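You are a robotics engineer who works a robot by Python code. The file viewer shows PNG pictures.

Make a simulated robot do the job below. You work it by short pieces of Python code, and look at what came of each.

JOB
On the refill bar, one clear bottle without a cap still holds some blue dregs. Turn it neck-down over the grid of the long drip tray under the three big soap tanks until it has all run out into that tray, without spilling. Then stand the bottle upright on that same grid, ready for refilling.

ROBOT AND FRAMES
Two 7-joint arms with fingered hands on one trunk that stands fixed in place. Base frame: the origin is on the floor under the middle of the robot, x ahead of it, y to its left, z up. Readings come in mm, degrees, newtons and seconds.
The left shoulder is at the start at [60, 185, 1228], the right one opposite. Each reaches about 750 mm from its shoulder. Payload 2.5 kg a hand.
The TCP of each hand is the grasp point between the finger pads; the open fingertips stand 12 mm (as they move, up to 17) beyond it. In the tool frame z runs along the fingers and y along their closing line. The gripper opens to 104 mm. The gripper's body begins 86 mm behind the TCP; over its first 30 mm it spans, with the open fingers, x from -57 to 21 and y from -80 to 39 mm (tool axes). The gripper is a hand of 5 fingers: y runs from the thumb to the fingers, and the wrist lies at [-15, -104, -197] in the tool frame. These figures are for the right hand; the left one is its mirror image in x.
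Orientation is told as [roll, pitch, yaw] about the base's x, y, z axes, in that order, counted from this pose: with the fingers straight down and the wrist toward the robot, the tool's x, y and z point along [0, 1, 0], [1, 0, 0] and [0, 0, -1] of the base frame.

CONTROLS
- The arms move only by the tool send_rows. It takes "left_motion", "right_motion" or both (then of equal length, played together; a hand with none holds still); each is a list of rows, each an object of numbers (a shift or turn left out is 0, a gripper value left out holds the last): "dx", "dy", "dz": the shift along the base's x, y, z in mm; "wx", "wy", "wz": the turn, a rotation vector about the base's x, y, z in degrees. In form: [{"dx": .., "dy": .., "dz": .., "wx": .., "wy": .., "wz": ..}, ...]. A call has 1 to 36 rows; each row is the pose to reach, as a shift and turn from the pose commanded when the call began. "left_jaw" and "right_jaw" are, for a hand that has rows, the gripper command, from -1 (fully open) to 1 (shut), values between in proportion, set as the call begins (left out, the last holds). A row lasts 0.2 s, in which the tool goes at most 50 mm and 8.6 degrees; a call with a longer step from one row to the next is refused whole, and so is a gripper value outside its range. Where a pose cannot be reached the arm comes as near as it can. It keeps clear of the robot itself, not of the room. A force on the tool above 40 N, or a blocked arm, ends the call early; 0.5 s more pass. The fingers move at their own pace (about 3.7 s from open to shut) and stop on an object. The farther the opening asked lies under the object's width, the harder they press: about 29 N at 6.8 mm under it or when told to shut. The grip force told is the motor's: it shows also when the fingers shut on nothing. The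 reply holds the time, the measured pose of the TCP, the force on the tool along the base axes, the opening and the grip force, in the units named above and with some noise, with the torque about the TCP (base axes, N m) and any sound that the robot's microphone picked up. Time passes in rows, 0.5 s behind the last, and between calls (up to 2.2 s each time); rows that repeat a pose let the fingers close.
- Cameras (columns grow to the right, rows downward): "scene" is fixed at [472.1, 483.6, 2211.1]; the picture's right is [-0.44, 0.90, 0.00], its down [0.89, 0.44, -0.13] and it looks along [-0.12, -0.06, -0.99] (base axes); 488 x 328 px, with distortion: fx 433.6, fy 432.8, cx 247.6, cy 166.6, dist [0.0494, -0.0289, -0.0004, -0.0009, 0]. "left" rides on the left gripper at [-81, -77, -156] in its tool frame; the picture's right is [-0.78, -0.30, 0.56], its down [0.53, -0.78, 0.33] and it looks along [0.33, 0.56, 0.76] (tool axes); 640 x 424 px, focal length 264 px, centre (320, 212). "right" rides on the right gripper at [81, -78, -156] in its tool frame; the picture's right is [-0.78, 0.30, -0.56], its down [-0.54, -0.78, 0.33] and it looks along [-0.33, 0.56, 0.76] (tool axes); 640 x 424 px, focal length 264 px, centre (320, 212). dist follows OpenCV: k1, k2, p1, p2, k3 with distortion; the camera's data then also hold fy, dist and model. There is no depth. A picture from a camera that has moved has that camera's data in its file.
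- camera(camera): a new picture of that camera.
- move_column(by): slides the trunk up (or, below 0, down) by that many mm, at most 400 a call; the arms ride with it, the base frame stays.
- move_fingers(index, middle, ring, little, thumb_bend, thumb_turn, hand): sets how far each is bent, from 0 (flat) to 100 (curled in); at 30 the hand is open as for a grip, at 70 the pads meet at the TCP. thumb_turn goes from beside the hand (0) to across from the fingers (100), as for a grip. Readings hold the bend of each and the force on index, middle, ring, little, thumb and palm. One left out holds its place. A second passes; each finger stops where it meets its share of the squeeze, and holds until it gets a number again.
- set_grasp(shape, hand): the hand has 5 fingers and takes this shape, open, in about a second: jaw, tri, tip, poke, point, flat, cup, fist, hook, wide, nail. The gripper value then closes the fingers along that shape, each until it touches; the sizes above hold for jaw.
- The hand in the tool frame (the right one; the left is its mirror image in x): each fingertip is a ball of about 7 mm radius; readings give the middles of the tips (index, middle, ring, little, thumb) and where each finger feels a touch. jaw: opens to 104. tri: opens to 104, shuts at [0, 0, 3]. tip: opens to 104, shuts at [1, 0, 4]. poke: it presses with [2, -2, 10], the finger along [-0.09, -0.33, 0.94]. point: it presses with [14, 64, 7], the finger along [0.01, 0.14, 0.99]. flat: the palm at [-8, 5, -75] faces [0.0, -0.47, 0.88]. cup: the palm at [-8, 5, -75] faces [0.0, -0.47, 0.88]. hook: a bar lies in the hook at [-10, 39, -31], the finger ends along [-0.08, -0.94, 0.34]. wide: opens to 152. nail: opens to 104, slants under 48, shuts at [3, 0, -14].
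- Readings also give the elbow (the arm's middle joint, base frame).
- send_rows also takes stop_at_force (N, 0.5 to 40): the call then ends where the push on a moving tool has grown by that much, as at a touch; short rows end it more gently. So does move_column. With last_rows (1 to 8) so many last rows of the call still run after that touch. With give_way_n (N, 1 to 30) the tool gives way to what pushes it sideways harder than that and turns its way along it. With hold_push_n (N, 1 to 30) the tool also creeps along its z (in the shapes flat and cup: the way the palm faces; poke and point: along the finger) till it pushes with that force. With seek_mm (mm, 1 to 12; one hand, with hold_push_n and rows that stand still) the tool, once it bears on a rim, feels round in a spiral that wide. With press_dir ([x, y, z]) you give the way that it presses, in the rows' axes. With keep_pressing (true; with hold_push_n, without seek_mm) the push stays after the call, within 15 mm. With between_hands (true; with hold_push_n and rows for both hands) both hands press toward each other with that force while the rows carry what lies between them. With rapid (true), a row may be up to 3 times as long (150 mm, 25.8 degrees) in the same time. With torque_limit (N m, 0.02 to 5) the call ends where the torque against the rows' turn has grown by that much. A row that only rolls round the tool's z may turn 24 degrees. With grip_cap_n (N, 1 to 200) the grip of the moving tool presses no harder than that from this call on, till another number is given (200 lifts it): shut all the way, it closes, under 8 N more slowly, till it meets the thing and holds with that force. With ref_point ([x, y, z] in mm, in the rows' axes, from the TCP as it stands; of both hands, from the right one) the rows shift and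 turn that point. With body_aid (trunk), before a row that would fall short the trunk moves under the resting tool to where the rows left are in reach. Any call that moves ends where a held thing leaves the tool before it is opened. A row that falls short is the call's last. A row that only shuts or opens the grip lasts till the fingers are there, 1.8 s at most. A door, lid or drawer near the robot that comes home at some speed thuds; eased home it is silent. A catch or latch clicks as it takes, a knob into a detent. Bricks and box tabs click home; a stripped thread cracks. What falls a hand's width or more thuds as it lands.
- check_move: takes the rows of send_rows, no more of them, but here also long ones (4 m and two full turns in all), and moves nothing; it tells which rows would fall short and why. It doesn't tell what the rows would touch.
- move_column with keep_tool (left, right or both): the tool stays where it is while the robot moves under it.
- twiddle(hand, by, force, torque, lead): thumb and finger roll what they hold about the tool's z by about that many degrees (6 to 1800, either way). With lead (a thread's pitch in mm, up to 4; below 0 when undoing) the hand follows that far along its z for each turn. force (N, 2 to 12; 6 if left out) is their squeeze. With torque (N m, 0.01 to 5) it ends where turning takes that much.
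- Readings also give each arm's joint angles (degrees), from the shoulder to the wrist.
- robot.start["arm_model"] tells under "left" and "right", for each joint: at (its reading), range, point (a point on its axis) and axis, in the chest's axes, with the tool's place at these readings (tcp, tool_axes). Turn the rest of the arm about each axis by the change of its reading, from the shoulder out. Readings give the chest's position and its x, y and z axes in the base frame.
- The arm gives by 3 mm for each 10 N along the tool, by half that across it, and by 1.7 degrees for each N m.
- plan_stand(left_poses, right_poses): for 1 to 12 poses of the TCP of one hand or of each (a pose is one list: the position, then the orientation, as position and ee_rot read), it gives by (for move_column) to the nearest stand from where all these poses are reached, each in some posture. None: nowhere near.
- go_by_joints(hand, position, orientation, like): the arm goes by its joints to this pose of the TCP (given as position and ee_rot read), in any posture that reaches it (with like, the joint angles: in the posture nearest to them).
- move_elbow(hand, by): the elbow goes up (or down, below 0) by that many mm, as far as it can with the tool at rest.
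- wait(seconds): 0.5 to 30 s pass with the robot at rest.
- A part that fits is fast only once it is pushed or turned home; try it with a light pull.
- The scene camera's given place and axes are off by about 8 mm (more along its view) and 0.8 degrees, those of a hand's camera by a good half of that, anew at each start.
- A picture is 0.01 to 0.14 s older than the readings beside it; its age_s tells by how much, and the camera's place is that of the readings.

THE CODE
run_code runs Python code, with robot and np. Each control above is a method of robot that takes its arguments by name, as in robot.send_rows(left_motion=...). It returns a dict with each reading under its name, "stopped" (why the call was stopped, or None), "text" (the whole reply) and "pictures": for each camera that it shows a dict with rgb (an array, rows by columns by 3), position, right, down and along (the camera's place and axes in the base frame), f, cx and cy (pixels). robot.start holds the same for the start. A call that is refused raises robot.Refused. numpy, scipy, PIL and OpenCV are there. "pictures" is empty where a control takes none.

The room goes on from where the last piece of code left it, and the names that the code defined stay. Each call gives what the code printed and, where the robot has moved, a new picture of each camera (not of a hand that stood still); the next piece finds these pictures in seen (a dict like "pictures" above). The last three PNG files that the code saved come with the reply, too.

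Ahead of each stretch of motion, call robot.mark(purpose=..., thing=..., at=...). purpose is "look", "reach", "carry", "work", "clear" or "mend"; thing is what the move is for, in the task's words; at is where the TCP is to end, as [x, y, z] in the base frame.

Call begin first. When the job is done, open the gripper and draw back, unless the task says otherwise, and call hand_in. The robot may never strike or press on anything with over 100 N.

Request:
begin()

```text
The code runs in /workdir/runs/start0.
clock: 0.0
left_position: [266.2, 357.4, 1395.1]
left_ee_rot: [-0.1, -0.1, 0.1]
left_force: [0.4, -1.0, 0.0]
left_wrist_torque: [-0.02, 0.02, -0.03]
left_grip_width: 103.5
left_gripper_force: 0.1
left_shape: jaw
left_bend: [30.0, 30.0, 30.0, 30.0, 30.0, 97.0]
left_finger forces: [0.1, 0.1, 0.0, 0.0, 0.1, 0.0]
left_fingertips: [[-6.3, 58.2, 2.2], [11.0, 58.9, 4.5], [28.0, 60.2, -0.2], [43.0, 57.2, -19.0], [0.1, -59.6, 1.9]]
left_joint angles: [27.8, 131.4, 18.3, 83.1, 130.2, -99.0, 6.8]
left_elbow: [-10.7, 384.4, 1399.7]
right_position: [319.0, 55.2, 1357.8]
right_ee_rot: [-0.1, 0.1, 0.0]
right_force: [0.5, 0.2, 0.4]
right_wrist_torque: [0.0, 0.01, 0.02]
right_grip_width: 103.6
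right_gripper_force: 0.1
right_shape: jaw
right_bend: [30.0, 30.0, 30.0, 30.0, 30.0, 97.0]
right_finger forces: [0.0, 0.1, 0.0, 0.0, 0.0, 0.0]
right_fingertips: [[6.5, 58.4, 2.9], [-11.4, 59.6, 4.6], [-27.3, 60.0, -0.7], [-42.5, 56.8, -19.3], [-0.6, -58.6, 2.0]]
right_joint angles: [147.6, 7.1, -80.0, 81.3, 109.0, -104.8, 78.5]
right_elbow: [204.1, -200.0, 1458.8]
trunk travel left (down, up): [-783.0, 67.0]
chest position: [1.6, 2.5, 1228.4]
chest axes: [[1.0, 0.0004, -0.0018], [-0.0004, 1.0, -0.002], [0.0018, 0.002, 1.0]]
at 0 s; pictures: scene, right, left
```

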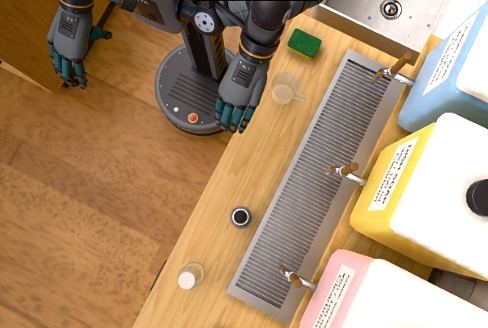

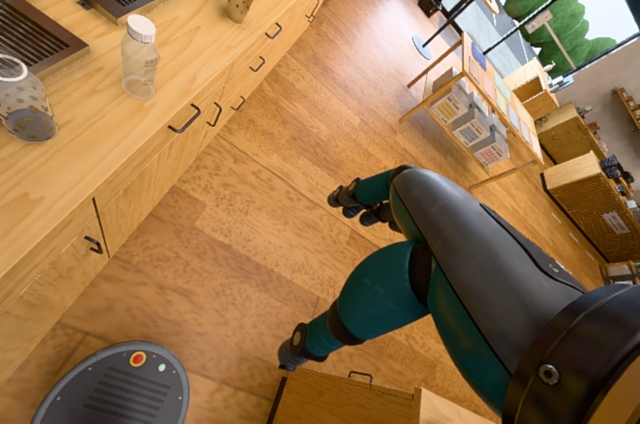

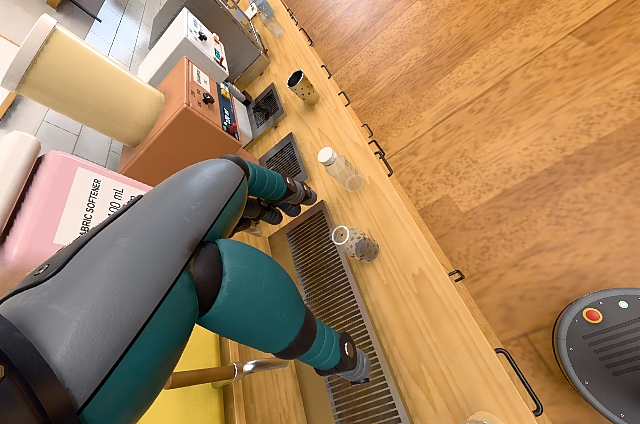

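```python
from PIL import Image
import cv2, json
S=robot.start
print(S.keys())
for k,p in S['pictures'].items():
    print(k,{a:b for a,b in p.items() if a!='rgb'})
def sv(rgb,name,box=None,s=3):
    im=Image.fromarray(rgb)
    if box: im=im.crop(box)
    im=im.resize((im.width*s,im.height*s),Image.BICUBIC); im.save(name)
P0=S['pictures']
sv(P0['scene']['rgb'],'a.png',None,3)
sv(P0['left']['rgb'],'b.png',(280,120,440,290),6)
sv(P0['right']['rgb'],'c.png',(0,0,200,170),6)
print(json.dumps(S['arm_model'],default=str))
```

```text
dict_keys(['stopped', 'text', 'clock', 'left_position', 'left_ee_rot', 'left_force', 'left_wrist_torque', 'left_grip_width', 'left_gripper_force', 'left_shape', 'left_bend', 'left_finger forces', 'left_fingertips', 'left_joint angles', 'left_elbow', 'right_position', 'right_ee_rot', 'right_force', 'right_wrist_torque', 'right_grip_width', 'right_gripper_force', 'right_shape', 'right_bend', 'right_finger forces', 'right_fingertips', 'right_joint angles', 'right_elbow', 'trunk travel left (down, up)', 'chest position', 'chest axes', 'pictures', 'arm_model'])
scene {'position': array([ 472.1,  483.6, 2211.1]), 'right': array([-0.4449,  0.8956,  0.    ]), 'down': array([ 0.8874,  0.4408, -0.1349]), 'along': array([-0.1208, -0.06  , -0.9909]), 'f': 433.6, 'cx': 247.6, 'cy': 166.6, 'fy': 432.8, 'dist': array([ 0.0494, -0.0289, -0.0004, -0.0009,  0.    ]), 'model': 'radial', 'age_s': 0.129}
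right {'position': array([ 241.3,  136.1, 1515.5]), 'right': array([ 0.2972, -0.7751,  0.5575]), 'down': array([-0.7773, -0.5356, -0.3302]), 'along': array([ 0.5545, -0.3352, -0.7617]), 'f': 264.4, 'cx': 320.0, 'cy': 212.0, 'age_s': 0.111}
left {'position': array([ 189. ,  276.6, 1549.3]), 'right': array([-0.2954, -0.7786, -0.5536]), 'down': array([-0.7776,  0.5326, -0.3342]), 'along': array([ 0.5551,  0.3318, -0.7628]), 'f': 264.4, 'cx': 320.0, 'cy': 212.0, 'age_s': 0.125}
{"left": {"at": [27.77, 131.36, 18.31, 83.13, 130.17, -99.0, 6.83], "range": [[-66.0, 170.0], [-23.0, 147.0], [-147.0, 147.0], [2.0, 144.0], [-164.0, 164.0], [-115.0, 115.0], [-172.0, 172.0]], "point": [[57.8, 122.4, 0.3], [57.8, 182.6, 0.4], [32.8, 243.3, 47.9], [-11.0, 380.8, 171.6], [37.2, 386.5, 240.2], [156.3, 366.1, 364.5], [189.5, 366.2, 320.7]], "axis": [[0.0, -1.0, -0.002], [0.884, -0.0009, 0.4674], [0.3088, -0.7495, -0.5856], [0.6109, 0.6282, -0.4818], [-0.6869, 0.1178, -0.7172], [-0.0932, -0.9929, -0.0739], [-0.6045, -0.0025, 0.7966]], "slides": [false, false, false, false, false, false, false], "tcp": [261.4, 351.7, 167.6], "tool_axes": [[-0.0016, 1.0, 0.002], [1.0, 0.0016, 0.0034], [0.0034, 0.002, -1.0]]}, "right": {"at": [147.65, 7.15, -80.01, 81.3, 108.98, -104.78, 78.48], "range": [[-66.0, 170.0], [-23.0, 147.0], [-147.0, 147.0], [2.0, 144.0], [-164.0, 164.0], [-115.0, 115.0], [-172.0, 172.0]], "point": [[57.8, -127.2, -0.2], [57.8, -187.4, -0.3], [100.7, -197.6, 67.6], [199.2, -201.9, 230.2], [209.9, -130.1, 272.5], [209.8, 34.0, 328.5], [243.0, 34.1, 284.6]], "axis": [[0.0, -1.0, -0.002], [0.8457, 0.001, -0.5336], [0.5295, -0.1261, 0.8389], [-0.8444, -0.1731, 0.507], [-0.0003, 0.9465, 0.3228], [0.7812, -0.2013, 0.5909], [0.6037, 0.0026, -0.7972]], "slides": [false, false, false, false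, false, false, false], "tcp": [314.7, 49.6, 131.5], "tool_axes": [[-0.0003, 1.0, 0.003], [1.0, 0.0003, 0.0024], [0.0024, 0.003, -1.0]]}}
at 0 s; pictures: a.png, b.png, c.png
```

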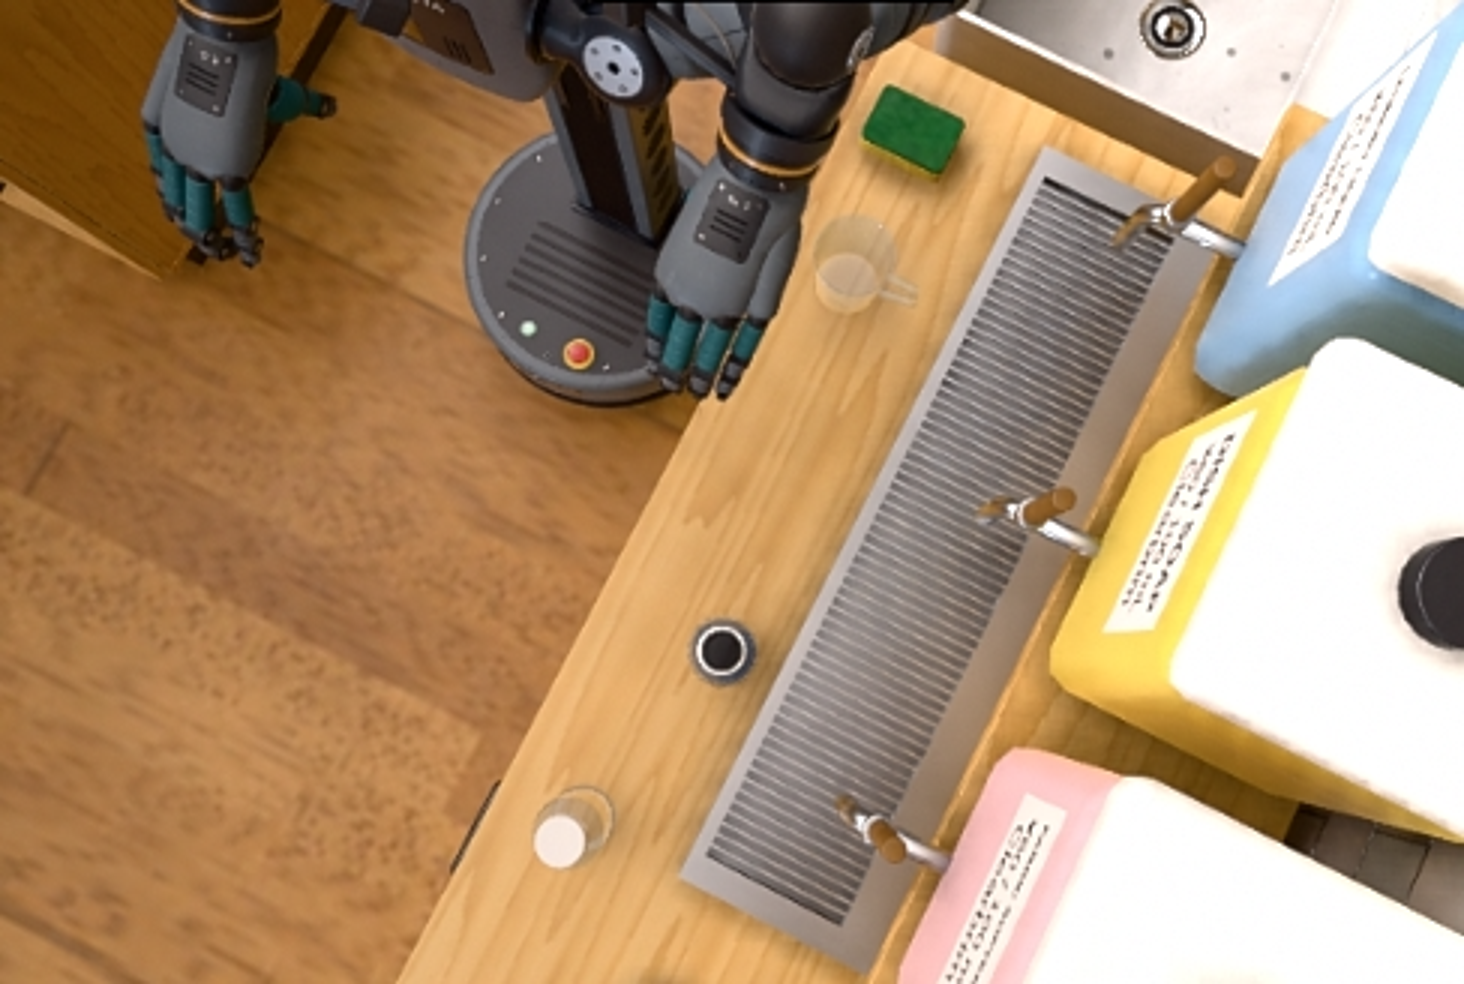

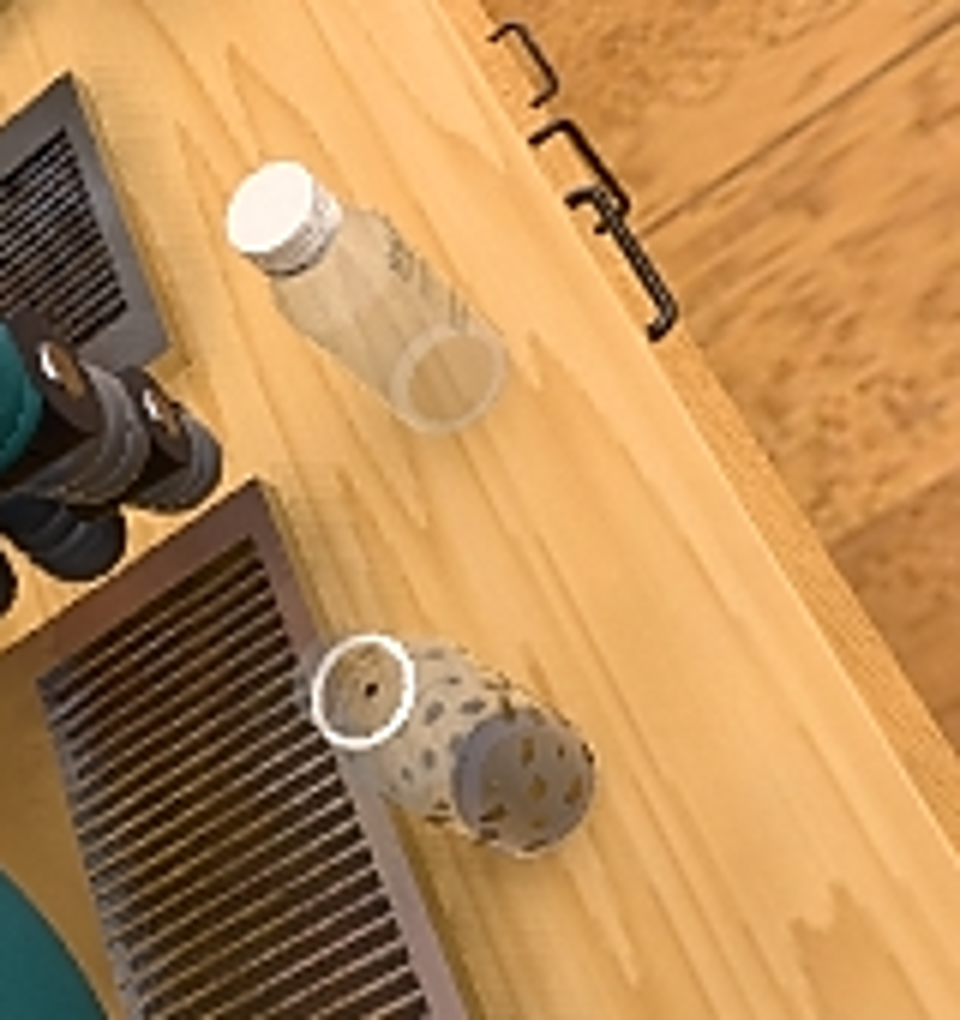

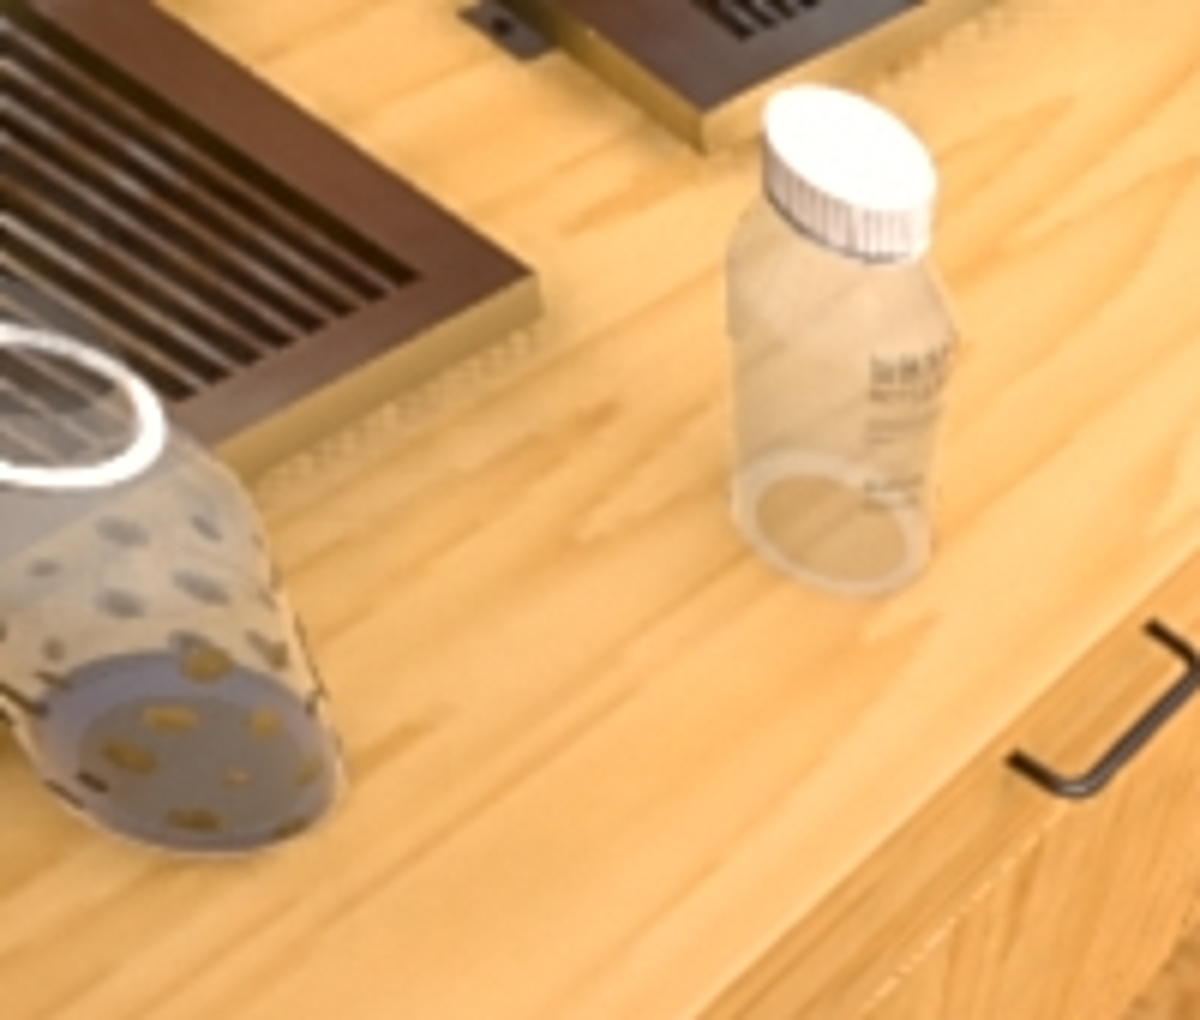

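```python
def ray(p,u,v):
    if 'dist' in p:
        K=np.array([[p['f'],0,p['cx']],[0,p['fy'],p['cy']],[0,0,1]])
        x,y=cv2.undistortPoints(np.array([[[u,v]]],float),K,np.array(p['dist'])).ravel()
    else:
        x,y=(u-p['cx'])/p['f'],(v-p['cy'])/p['f']
    d=x*p['right']+y*p['down']+p['along']
    return np.array(p['position'],float),d/np.linalg.norm(d)
def proj(p,X):
    d=np.array(X,float)-p['position']
    z=d@p['along']; x=d@p['right']/z; y=d@p['down']/z
    if 'dist' in p:
        k1,k2,p1,p2,k3=p['dist']; r2=x*x+y*y; c=1+k1*r2+k2*r2*r2
        x,y=x*c+2*p1*x*y+p2*(r2+2*x*x), y*c+p1*(r2+2*y*y)+2*p2*x*y
    return np.array([p['cx']+p['f']*x,p['cy']+p.get('fy',p['f'])*y]).T
def tri(obs):
    A=np.zeros((3,3));b=np.zeros(3);R=[ray(*o) for o in obs]
    for o,d in R:
        M=np.eye(3)-np.outer(d,d);A+=M;b+=M@o
    X=np.linalg.solve(A,b)
    return X.round(1),[round(float(np.linalg.norm(np.cross(X-o,d))),1) for o,d in R]
def onz(p,u,v,z):
    o,d=ray(p,u,v); return (o+d*(z-o[2])/d[2]).round(1)
sc,L,Rr=P0['scene'],P0['left'],P0['right']
def s3(u,v): return (sc,u/3-.5,v/3-.5)
def l6(u,v): return (L,280+u/6-.5,120+v/6-.5)
def r6(u,v): return (Rr,u/6-.5,v/6-.5)
print('mouth',tri([s3(723,650),l6(363,691),r6(38,407)]))
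print('bottom',tri([s3(724,652),l6(527,785),r6(190,765)]))
print('cap',tri([s3(559,841),l6(272,208),r6(848,148)]))
print('capped bottom',tri([s3(585,815),l6(449,378),r6(832,525)]))
print('tray corner top',tri([s3(681,876),l6(257,478),r6(533,270)]))
print('grid corner',tri([s3(706,856),l6(250,537),r6(420,278)]))
print('grid corner2',tri([s3(842,925),l6(38,685)]))
sv(sc['rgb'],'a.png',(200,140,400,328),7)
sv(L['rgb'],'b.png',(150,180,520,424),4)
sv(L['rgb'],'c.png',None,2)
```

```text
mouth (array([ 461.2,  456.4, 1068. ]), [2.7, 5.2, 6.9])
bottom (array([459. , 456.2, 928.2]), [1.9, 6.1, 5.7])
cap (array([ 662.3,  405.4, 1091.4]), [1.0, 3.4, 3.6])
capped bottom (array([657.6, 404.8, 934.4]), [1.9, 4.9, 6.2])
tray corner top (array([665.2, 512.4, 947.3]), [1.8, 5.0, 6.2])
grid corner (array([637.7, 526.7, 946.2]), [1.7, 6.1, 5.4])
grid corner2 (array([632.8, 669.8, 950.7]), [4.2, 4.2])
at 0 s; pictures: a.png, b.png, c.png
```

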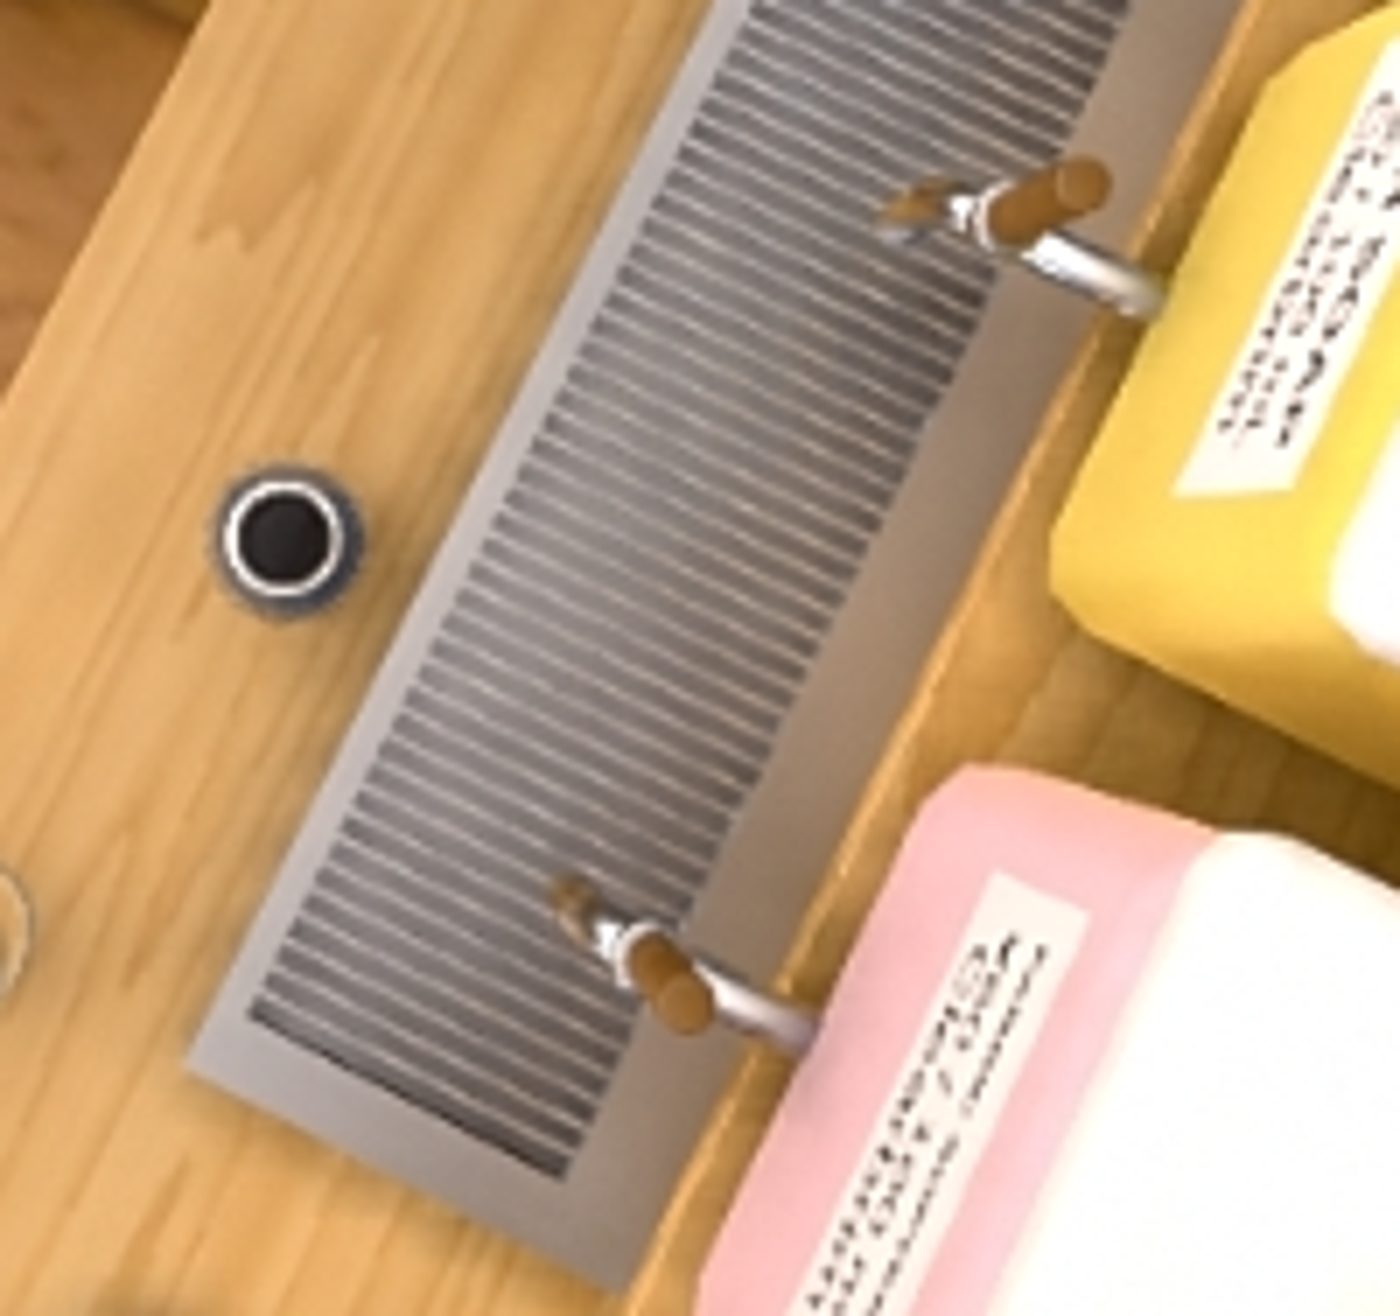

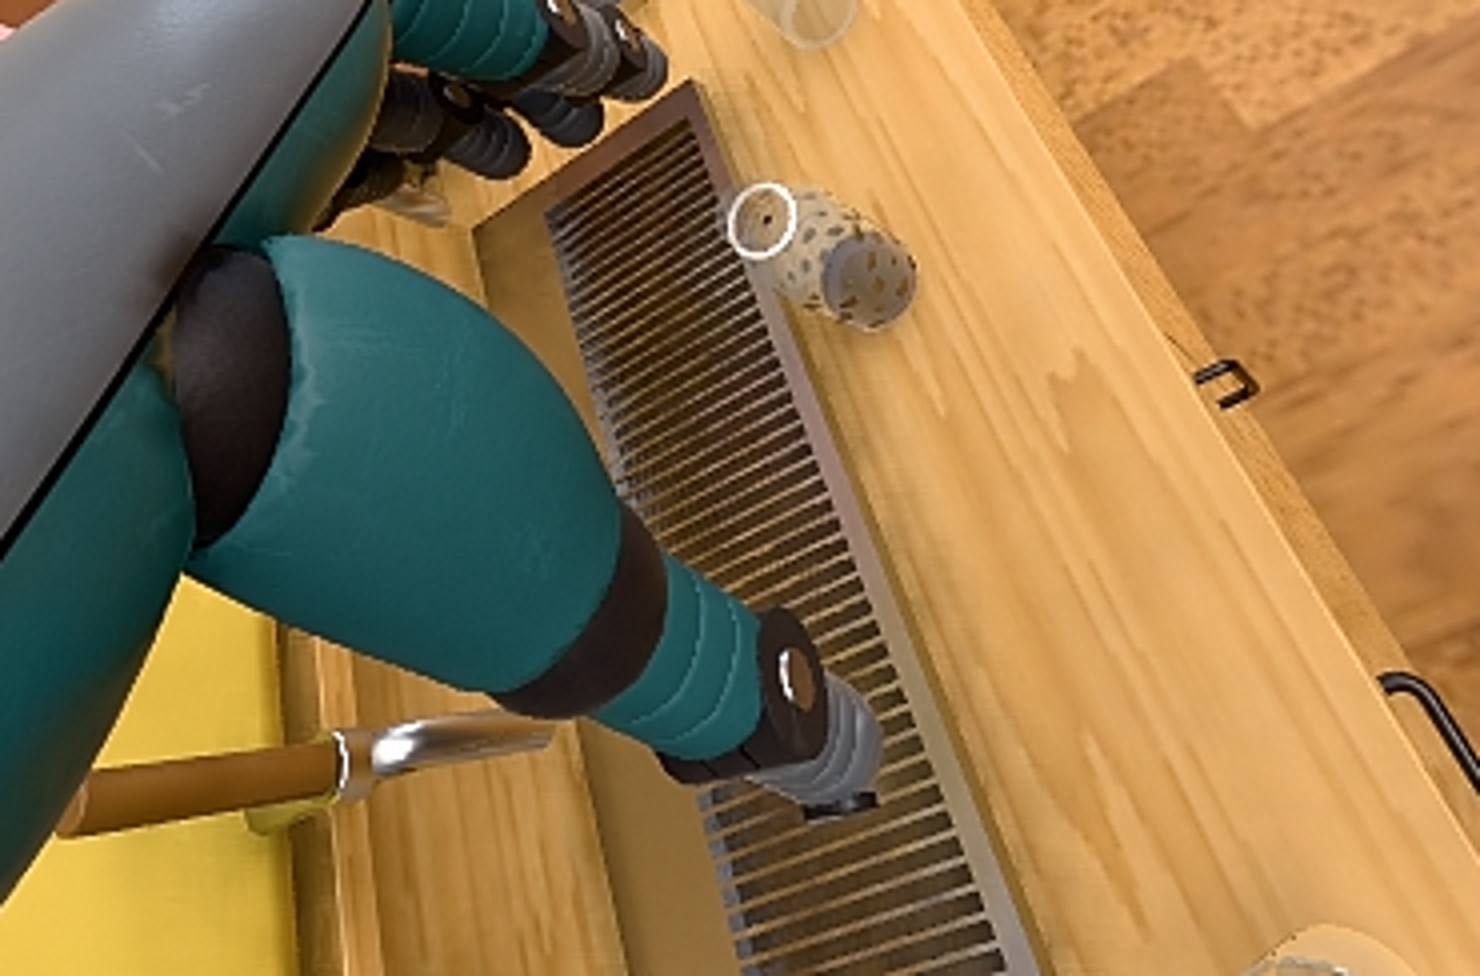

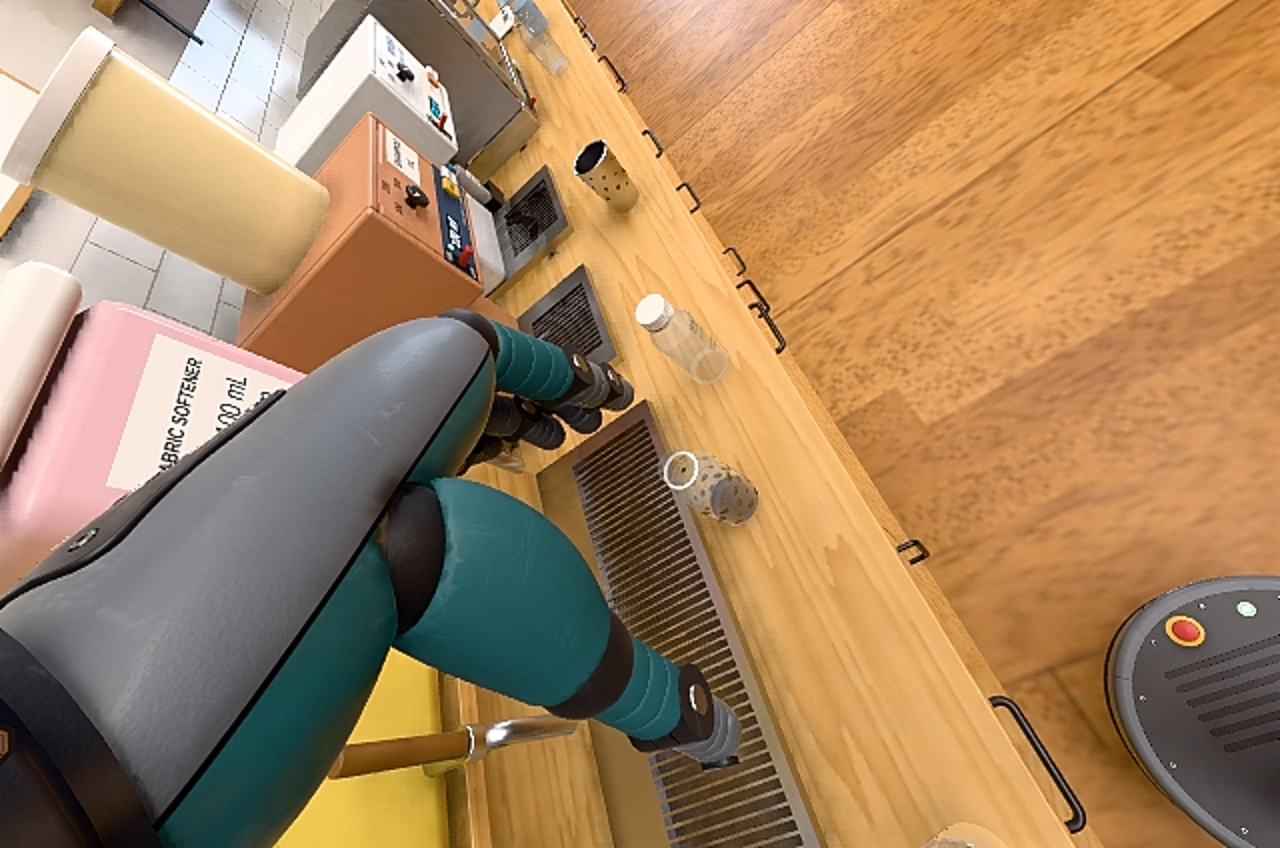

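```python
def s7(u,v): return (sc,200+u/7-.5,140+v/7-.5)
def l4(u,v): return (L,150+u/4-.5,180+v/4-.5)
def l2(u,v): return (L,u/2-.5,v/2-.5)
print('tap2 spout tip',tri([s7(897,222),l4(550,735)]))
print('tap2 handle base',tri([s7(1000,218),l4(338,765)]))
print('tap2 handle top',tri([s7(1083,183),l4(65,805)]))
print('tap3 spout tip',tri([s7(570,890),l4(440,213)]))
print('tray far corner',tri([s7(625,1292),l4(472,230)]))
for n,(u,v) in dict(g1=(706,856),g2=(842,925),g3=(1045,177),g4=(1175,238),t1=(681,876),t3=(1047,146)).items(): print(n,onz(*s3(u,v),947))
for n,(u,v) in dict(e1=(400,980),e2=(700,400),e3=(895,45),jug=(845,283),sponge=(912,140)).items(): print(n,onz(*s3(u,v),927))
print('jugtop',onz(*s3(857,255),1030))
print('edge left cam',onz(*l2(1075,845),927),onz(*l2(700,220),927))
for z in (1100,1150,1200,1250): print('shelf edge',z,onz(*s7(1250,0),z),onz(*s7(625,1310),z), onz(*l4(350,700),z),onz(*l4(375,970),z))
sv(sc['rgb'],'a.png',(220,196,262,238),24)
sv(L['rgb'],'b.png',(322,215,392,275),16)
sv(Rr['rgb'],'c.png',(0,45,70,150),10)
```

```text
tap2 spout tip (array([ 260.1,  603.7, 1150.5]), [5.8, 5.8])
tap2 handle base (array([ 264. ,  621.1, 1248.1]), [5.0, 5.0])
tap2 handle top (array([ 264.9,  624.1, 1345.5]), [4.7, 4.7])
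tap3 spout tip (array([ 521.4,  599.2, 1159.4]), [2.8, 2.8])
tray far corner (array([649.3, 712.8, 978.9]), [15.0, 15.0])
g1 [636.8 525.2 947. ]
g2 [636.  667.1 947. ]
g3 [-113.7  531.9  947. ]
g4 [-112.9  675.1  947. ]
t1 [663.5 512.3 947. ]
t3 [-144.2  519.9  947. ]
e1 [867.3 318.6 927. ]
e2 [243.1 320.1 927. ]
e3 [-183.6  333.   927. ]
jug [ 68.8 397.7 927. ]
sponge [-98.6 393.3 927. ]
jugtop [  71.7  402.9 1030. ]
edge left cam [ 61.  325.2 927. ] [926.4 311.  927. ]
shelf edge 1100 [ 122.1  688.3 1100. ] [ 646.5  683.  1100. ] [ 322.6  780.9 1100. ] [ 201.   784.6 1100. ]
shelf edge 1150 [ 137.8  679.1 1150. ] [ 638.7  674.  1150. ] [ 307.8  724.8 1150. ] [ 199.7  728.  1150. ]
shelf edge 1200 [ 153.6  669.9 1200. ] [ 630.8  665.  1200. ] [ 292.9  668.6 1200. ] [ 198.4  671.5 1200. ]
shelf edge 1250 [ 169.3  660.7 1250. ] [ 623.   656.1 1250. ] [ 278.   612.5 1250. ] [ 197.  615. 1250.]
at 0 s; pictures: a.png, b.png, c.png
```

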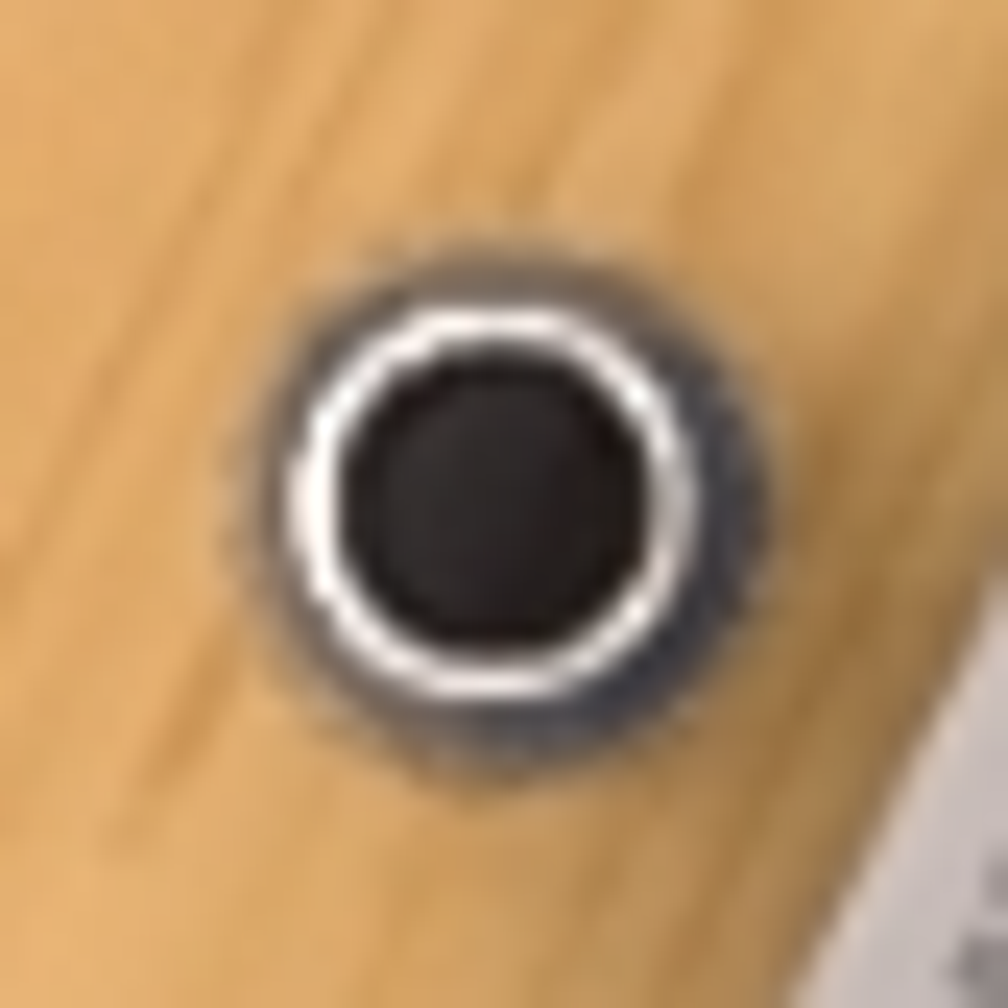

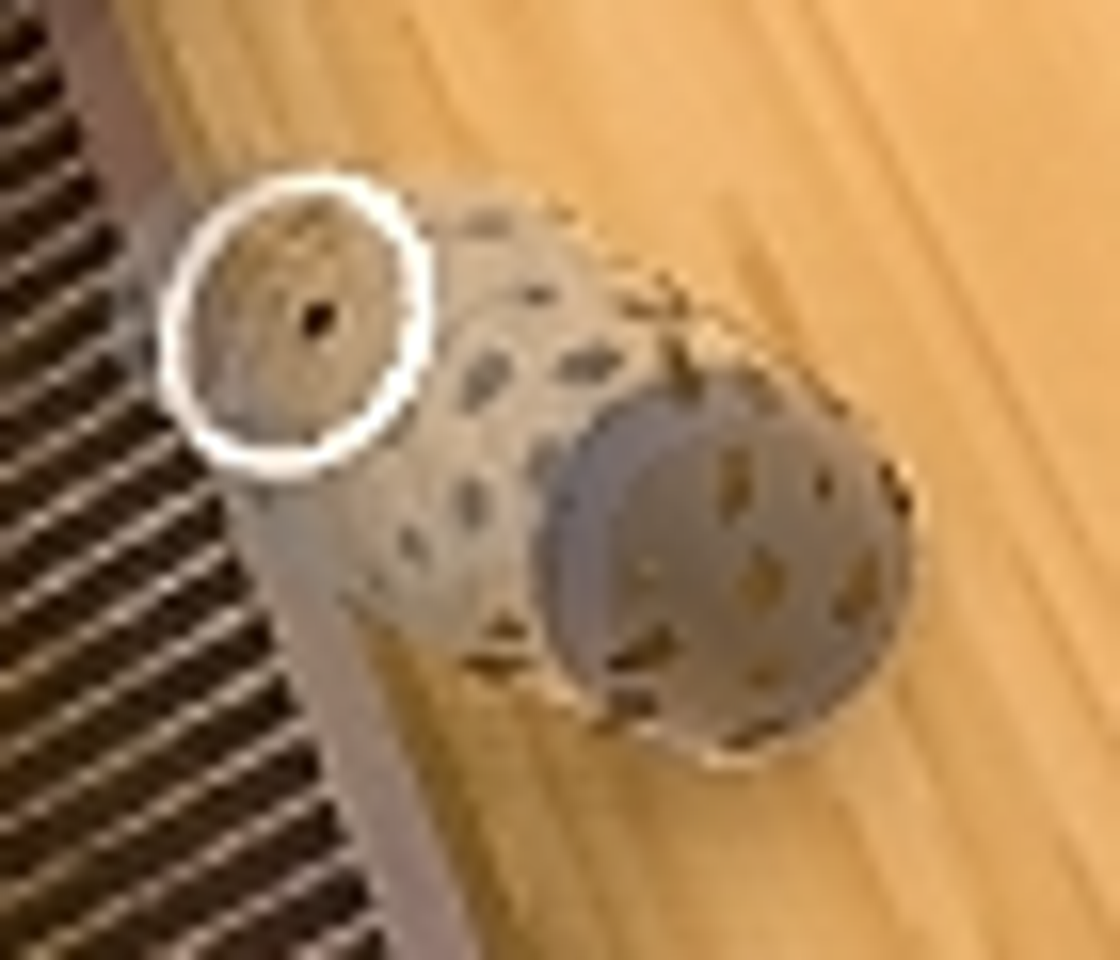

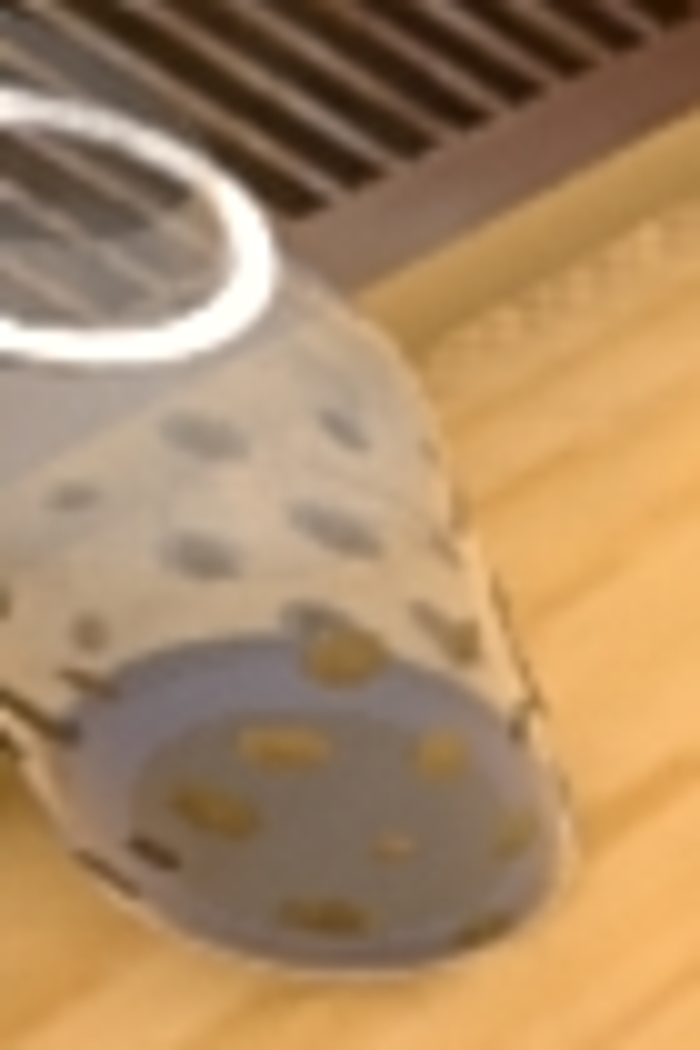

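```python
from scipy.spatial.transform import Rotation as Rot, Slerp
from scipy.optimize import least_squares
R0=np.array([[0,1,0],[1,0,0],[0,0,-1]],float).T
def rpy2R(e): return Rot.from_euler('xyz',e,degrees=True).as_matrix()@R0
def R2rpy(R): return Rot.from_matrix(R@R0.T).as_euler('xyz',degrees=True)
def rv(v): return Rot.from_rotvec(np.array(v,float),degrees=True).as_matrix()
def side(a):
    a=np.radians(a); z=np.array([np.cos(a),np.sin(a),0]); x=np.array([0,0,-1.]); return np.c_[x,np.cross(z,x),z]
def rows(poses,p0,Rc):
    out=[]
    for p,R in poses:
        d=np.array(p)-p0; w=Rot.from_matrix(R@Rc.T).as_rotvec(degrees=True)
        out.append(dict(zip(['dx','dy','dz','wx','wy','wz'],[float(round(v,2)) for v in [*d,*w]])))
    return out
AM=S['arm_model']['left']
def fk(q,chest=np.array(S['chest position'])):
    R=np.eye(3);t=np.zeros(3);pts=[]
    for i in range(7):
        a=np.array(AM['axis'][i]);p=np.array(AM['point'][i])
        pts.append(R@p+t+chest)
        Ri=rv(a/np.linalg.norm(a)*(q[i]-AM['at'][i])); t=t+R@(p-Ri@p); R=R@Ri
    return R@np.array(AM['tcp'])+t+chest, R@np.array(AM['tool_axes']).T, np.array(pts)
print(fk(AM['at']))
p0=np.array(S['left_position']);Rs=rpy2R(S['left_ee_rot'])
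B=np.array([460,456,1012.])
for a in (5,15,25):
    Rg=side(a)
    ps=[(B-90*Rg[:,2]+[0,0,15],Rg),(B,Rg),(B+[0,0,60],Rg)]
    Rp=side(25); ax=np.array([np.cos(np.radians(60)),np.sin(np.radians(60)),0])
    ps.append((np.array([390,598,1075.]),Rp))
    for t in range(30,181,30): ps.append((np.array([390,598,1075.]),rv(ax*t)@Rp))
    r=robot.check_move(left_motion=rows(ps,p0,Rs)); print(a,r['text'],[k for k in r])
```

```text
(array([ 263. ,  354.2, 1396. ]), array([[-0.0016,  1.    ,  0.0034],
       [ 1.    ,  0.0016,  0.002 ],
       [ 0.002 ,  0.0034, -1.    ]]), array([[  59.4,  124.9, 1228.7],
       [  59.4,  185.1, 1228.8],
       [  34.4,  245.8, 1276.3],
       [  -9.4,  383.3, 1400. ],
       [  38.8,  389. , 1468.6],
       [ 157.9,  368.6, 1592.9],
       [ 191.1,  368.7, 1549.1]]))
5 left hand would fall short: row 1, 2, 3, 4, 5, 7, 8, 9, 10 (row 1: joint 2, 3 at its end (1 is at the shoulder); short by 45.0 mm and 14.0 degrees; another posture of the arm reaches the last pose; with body_aid the robot looks for a place from which the rows are in reach)
left fingertips at the last pose, as now bent (base frame): [[446.0, 604.0, 1068.0], [447.0, 605.0, 1085.0], [448.0, 602.0, 1102.0], [447.0, 582.0, 1117.0], [330.0, 593.0, 1074.0]] ['stopped', 'text', 'left hand would fall short', 'left fingertips at the last pose, as now bent (base frame)', 'pictures']
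15 left hand would fall short: row 1, 2, 3, 4, 5 (row 1: joint 4 at its end (1 is at the shoulder); short by 196.0 mm and 65.0 degrees; another posture of the arm reaches the last pose; with body_aid the robot looks for a place from which the rows are in reach)
left fingertips at the last pose, as now bent (base frame): [[446.0, 604.0, 1068.0], [447.0, 605.0, 1085.0], [448.0, 602.0, 1102.0], [447.0, 582.0, 1117.0], [330.0, 593.0, 1074.0]] ['stopped', 'text', 'left hand would fall short', 'left fingertips at the last pose, as now bent (base frame)', 'pictures']
25 left hand would fall short: row 1, 2, 3, 4, 5, 7, 8, 9, 10 (row 1: joint 4 at its end (1 is at the shoulder); short by 223.0 mm and 77.0 degrees; another posture of the arm reaches the last pose; with body_aid the robot looks for a place from which the rows are in reach)
left fingertips at the last pose, as now bent (base frame): [[446.0, 604.0, 1068.0], [447.0, 605.0, 1085.0], [448.0, 602.0, 1102.0], [447.0, 582.0, 1117.0], [330.0, 593.0, 1074.0]] ['stopped', 'text', 'left hand would fall short', 'left fingertips at the last pose, as now bent (base frame)', 'pictures']
at 0 s; pictures: scene
```

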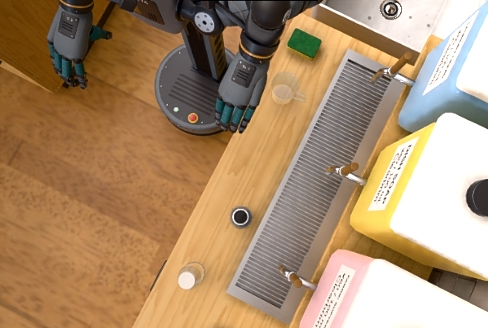

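```python
lo,hi=np.array(AM['range']).T
def ik(p,R,q0,chest=np.array(S['chest position']),w=0.02,elbow=None):
    def f(q):
        P,Q,pts=fk(q,chest)
        r=[*(P-p),*(5*Rot.from_matrix(Q@R.T).as_rotvec(degrees=True)),*(w*(q-q0))]
        if elbow is not None: r+=list(0.05*(pts[3]-elbow))
        return r
    s=least_squares(f,np.clip(q0,lo+.1,hi-.1),bounds=(lo,hi))
    return s.x,np.linalg.norm(s.fun[:6])
rng=np.random.default_rng(0)
np.set_printoptions(suppress=True,linewidth=160,precision=1)
for a in (5,20):
    sols=[]
    for i in range(40):
        q,e=ik(B,side(a),rng.uniform(lo,hi),w=0.002)
        if e<1: sols.append(q)
    print('a',a)
    for q in sorted(sols,key=lambda q:(q[5]>0,fk(q)[2][3][1])): print(q,fk(q)[2][3],fk(q)[2][5])
```

```text
a 5
[ 59.  -23.  109.4 105.8  52.1 -54.9 -23.4] [ 275.8   97.2 1091.7] [272.6 334.8 997. ]
[ 25.9 -23.   70.6 105.8  52.9 -28.7   5.8] [ 177.6   97.4 1001.5] [272.6 334.8 997. ]
[ 76.7 -13.1 131.  105.8  44.6 -70.4 -38.8] [ 315.9  138.6 1155.4] [272.6 334.8 997. ]
[  2.8  -7.9  42.  105.8   0.1 -12.8  82.1] [ 88.  161.6 960.6] [272.6 334.8 997.1]
[ -0.5  -4.   37.5 105.8 -18.9 -13.7 105.6] [ 73.5 179.  958.5] [272.6 334.8 997.1]
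[ -7.6   7.4  26.7 105.8 -47.  -21.9 145.3] [ 42.2 229.5 962.2] [272.6 334.8 997.1]
[-14.7  26.6  12.1 105.8 -55.1 -38.9 172. ] [ 18.1 310.2 992.2] [272.7 334.8 997.1]
[-14.7  26.6  12.1 105.8 -55.1 -38.9 172. ] [ 18.1 310.2 992.2] [272.7 334.8 997.1]
[  -8.8   64.4  -24.8  105.8  -44.5  -70.5 -156.5] [  58.6  425.3 1103.8] [272.7 334.7 997.1]
[  60.9   75.4 -111.6  105.8  -30.3  -86.3 -135.7] [ 131.1  441.8 1181.2] [272.7 334.7 997.1]
[  36.1   76.2  -82.6  105.8  -34.3  -82.9 -141.1] [ 111.   442.7 1163.3] [272.7 334.7 997.1]
[  24.3  -22.5   68.7  105.8 -127.9   27.3 -172. ] [172.   99.6 997.9] [272.7 334.8 997.1]
[  24.3  -22.5   68.7  105.8 -127.9   27.3 -172. ] [172.   99.6 997.9] [272.7 334.8 997.1]
[  24.3  -22.5   68.7  105.8 -127.9   27.3 -172. ] [172.   99.6 997.9] [272.7 334.8 997.1]
[  13.5  -17.1   55.7  105.8 -139.2   18.4 -150.6] [132.4 122.  975.8] [272.7 334.7 997.1]
[  10.3  -14.8   51.6  105.8 -146.9   16.  -139.4] [119.3 131.9 970.1] [272.7 334.7 997.1]
[   5.8  -11.    45.9  105.8 -164.    13.4 -117.4] [100.7 148.4 963.7] [272.7 334.7 997.1]
[   5.8  -11.    45.9  105.8 -164.    13.4 -117.4] [100.7 148.4 963.7] [272.7 334.7 997.1]
[  0.1  -4.7  38.2 105.8 164.   13.4 -78.1] [ 75.8 176.  958.7] [272.7 334.8 997. ]
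[ -2.8  -0.7  34.1 105.8 149.1  15.5 -59. ] [ 63.  193.5 958.2] [272.7 334.8 997. ]
[-16.4  36.5   4.9 105.8 125.8  47.5   0.9] [  17.9  347.5 1016.2] [272.6 334.8 997. ]
[-16.7  43.1  -0.3 105.8 127.3  53.1   6.3] [  22.1  370.  1034.5] [272.6 334.8 997. ]
[  84.    70.4 -140.6  105.8  155.7   90.4   52.1] [ 159.9  435.3 1203.5] [272.6 334.8 997.1]
[  79.4   72.  -134.4  105.8  154.1   89.4   50. ] [ 152.2  437.6 1197.9] [272.6 334.8 997.1]
[ 44.5  76.3 -92.3 105.8 147.   84.   40.6] [ 117.4  442.8 1169.3] [272.6 334.8 997.1]
a 20
[ 17.  -23.   51.  103.3 -67.8  -7.6 129.8] [146.4  94.4 989. ] [310.4 290.4 997.1]
[ 17.  -23.   51.  103.3 -67.8  -7.6 129.8] [146.4  94.4 989. ] [310.4 290.4 997.1]
[ 17.  -23.   51.  103.3 -67.8  -7.6 129.8] [146.4  94.4 989. ] [310.4 290.4 997.1]
[ 17.  -23.   51.  103.3 -67.8  -7.6 129.8] [146.4  94.4 989. ] [310.4 290.4 997.1]
[ 17.  -23.   51.  103.3 -67.8  -7.6 129.8] [146.4  94.4 989. ] [310.4 290.4 997.1]
[ 17.  -23.   51.  103.3 -67.8  -7.6 129.8] [146.4  94.4 989. ] [310.4 290.4 997.1]
[ 11.5 -18.2  43.  103.3 -74.6 -14.6 142.3] [126.1 114.3 976.1] [310.4 290.4 997.1]
[  2.5  -5.9  28.2 103.3 -73.5 -30.  153.9] [ 89.2 167.4 960.2] [310.4 290.4 997.1]
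[ -2.3   5.3  17.9 103.2 -69.5 -42.2 160.8] [ 68.3 216.7 960. ] [310.4 290.4 997.1]
[ -5.8  25.    1.6 103.2 -60.8 -61.4 172. ] [ 55.2 300.3 983.8] [310.4 290.4 997.1]
[ -5.8  25.    1.6 103.2 -60.8 -61.4 172. ] [ 55.2 300.3 983.8] [310.4 290.4 997.1]
[ -5.8  25.    1.6 103.2 -60.8 -61.4 172. ] [ 55.2 300.3 983.8] [310.4 290.4 997.1]
[   5.    55.1  -32.8  103.2  -41.6  -87.2 -166.8] [  90.7  400.6 1067.8] [310.4 290.4 997.1]
[  89.2   55.2 -147.   103.2    1.4 -104.5 -122. ] [ 222.4  400.6 1210.4] [310.4 290.4 997.1]
[  87.    56.9 -143.4  103.2   -0.8 -104.5 -124.3] [ 215.8  404.9 1205.3] [310.4 290.4 997.1]
[  58.    66.3 -103.6  103.2  -17.8 -101.7 -141.9] [ 164.3  424.6 1158.5] [310.4 290.4 997.1]
[ 17.  -23.   51.  103.2 112.2   7.5 -50.2] [146.4  94.4 988.9] [310.4 290.4 997. ]
[ 17.  -23.   51.  103.2 112.2   7.5 -50.2] [146.4  94.4 988.9] [310.4 290.4 997. ]
[ 17.  -23.   51.  103.2 112.2   7.5 -50.2] [146.4  94.4 988.9] [310.4 290.4 997. ]
[ 12.3 -19.   44.3 103.2 105.8  13.5 -39. ] [129.2 110.9 977.9] [310.4 290.4 997. ]
[  6.5 -12.2  35.2 103.2 105.1  22.4 -31. ] [106.1 139.6 966. ] [310.4 290.4 997. ]
[  3.4  -7.6  30.  103.2 106.1  28.  -27.3] [ 93.3 160.  961.3] [310.4 290.4 997. ]
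[ -4.4  13.5  11.1 103.2 113.8  50.4 -14.6] [ 59.3 252.3 966.5] [310.4 290.4 997. ]
[ -5.8  29.   -1.7 103.2 121.2  65.   -5.6] [ 55.9 315.9 991.7] [310.4 290.4 997. ]
[  1.1  50.8 -25.5 103.2 134.9  83.7   9.4] [  81.   389.3 1052.3] [310.4 290.4 997. ]
[ 13.4  60.5 -45.9 103.2 143.9  91.9  19. ] [ 106.8  413.4 1091.2] [310.4 290.4 997. ]
[ 51.5  66.7 -95.4 103.2 159.7 100.8  35.5] [ 156.2  425.4 1150.1] [310.4 290.4 997.1]
[ 46.4  66.8 -89.1 103.2 157.7 100.   33.5] [ 150.2  425.6 1143.7] [310.4 290.4 997.1]
at 0 s; pictures: none, as the robot has not moved
```

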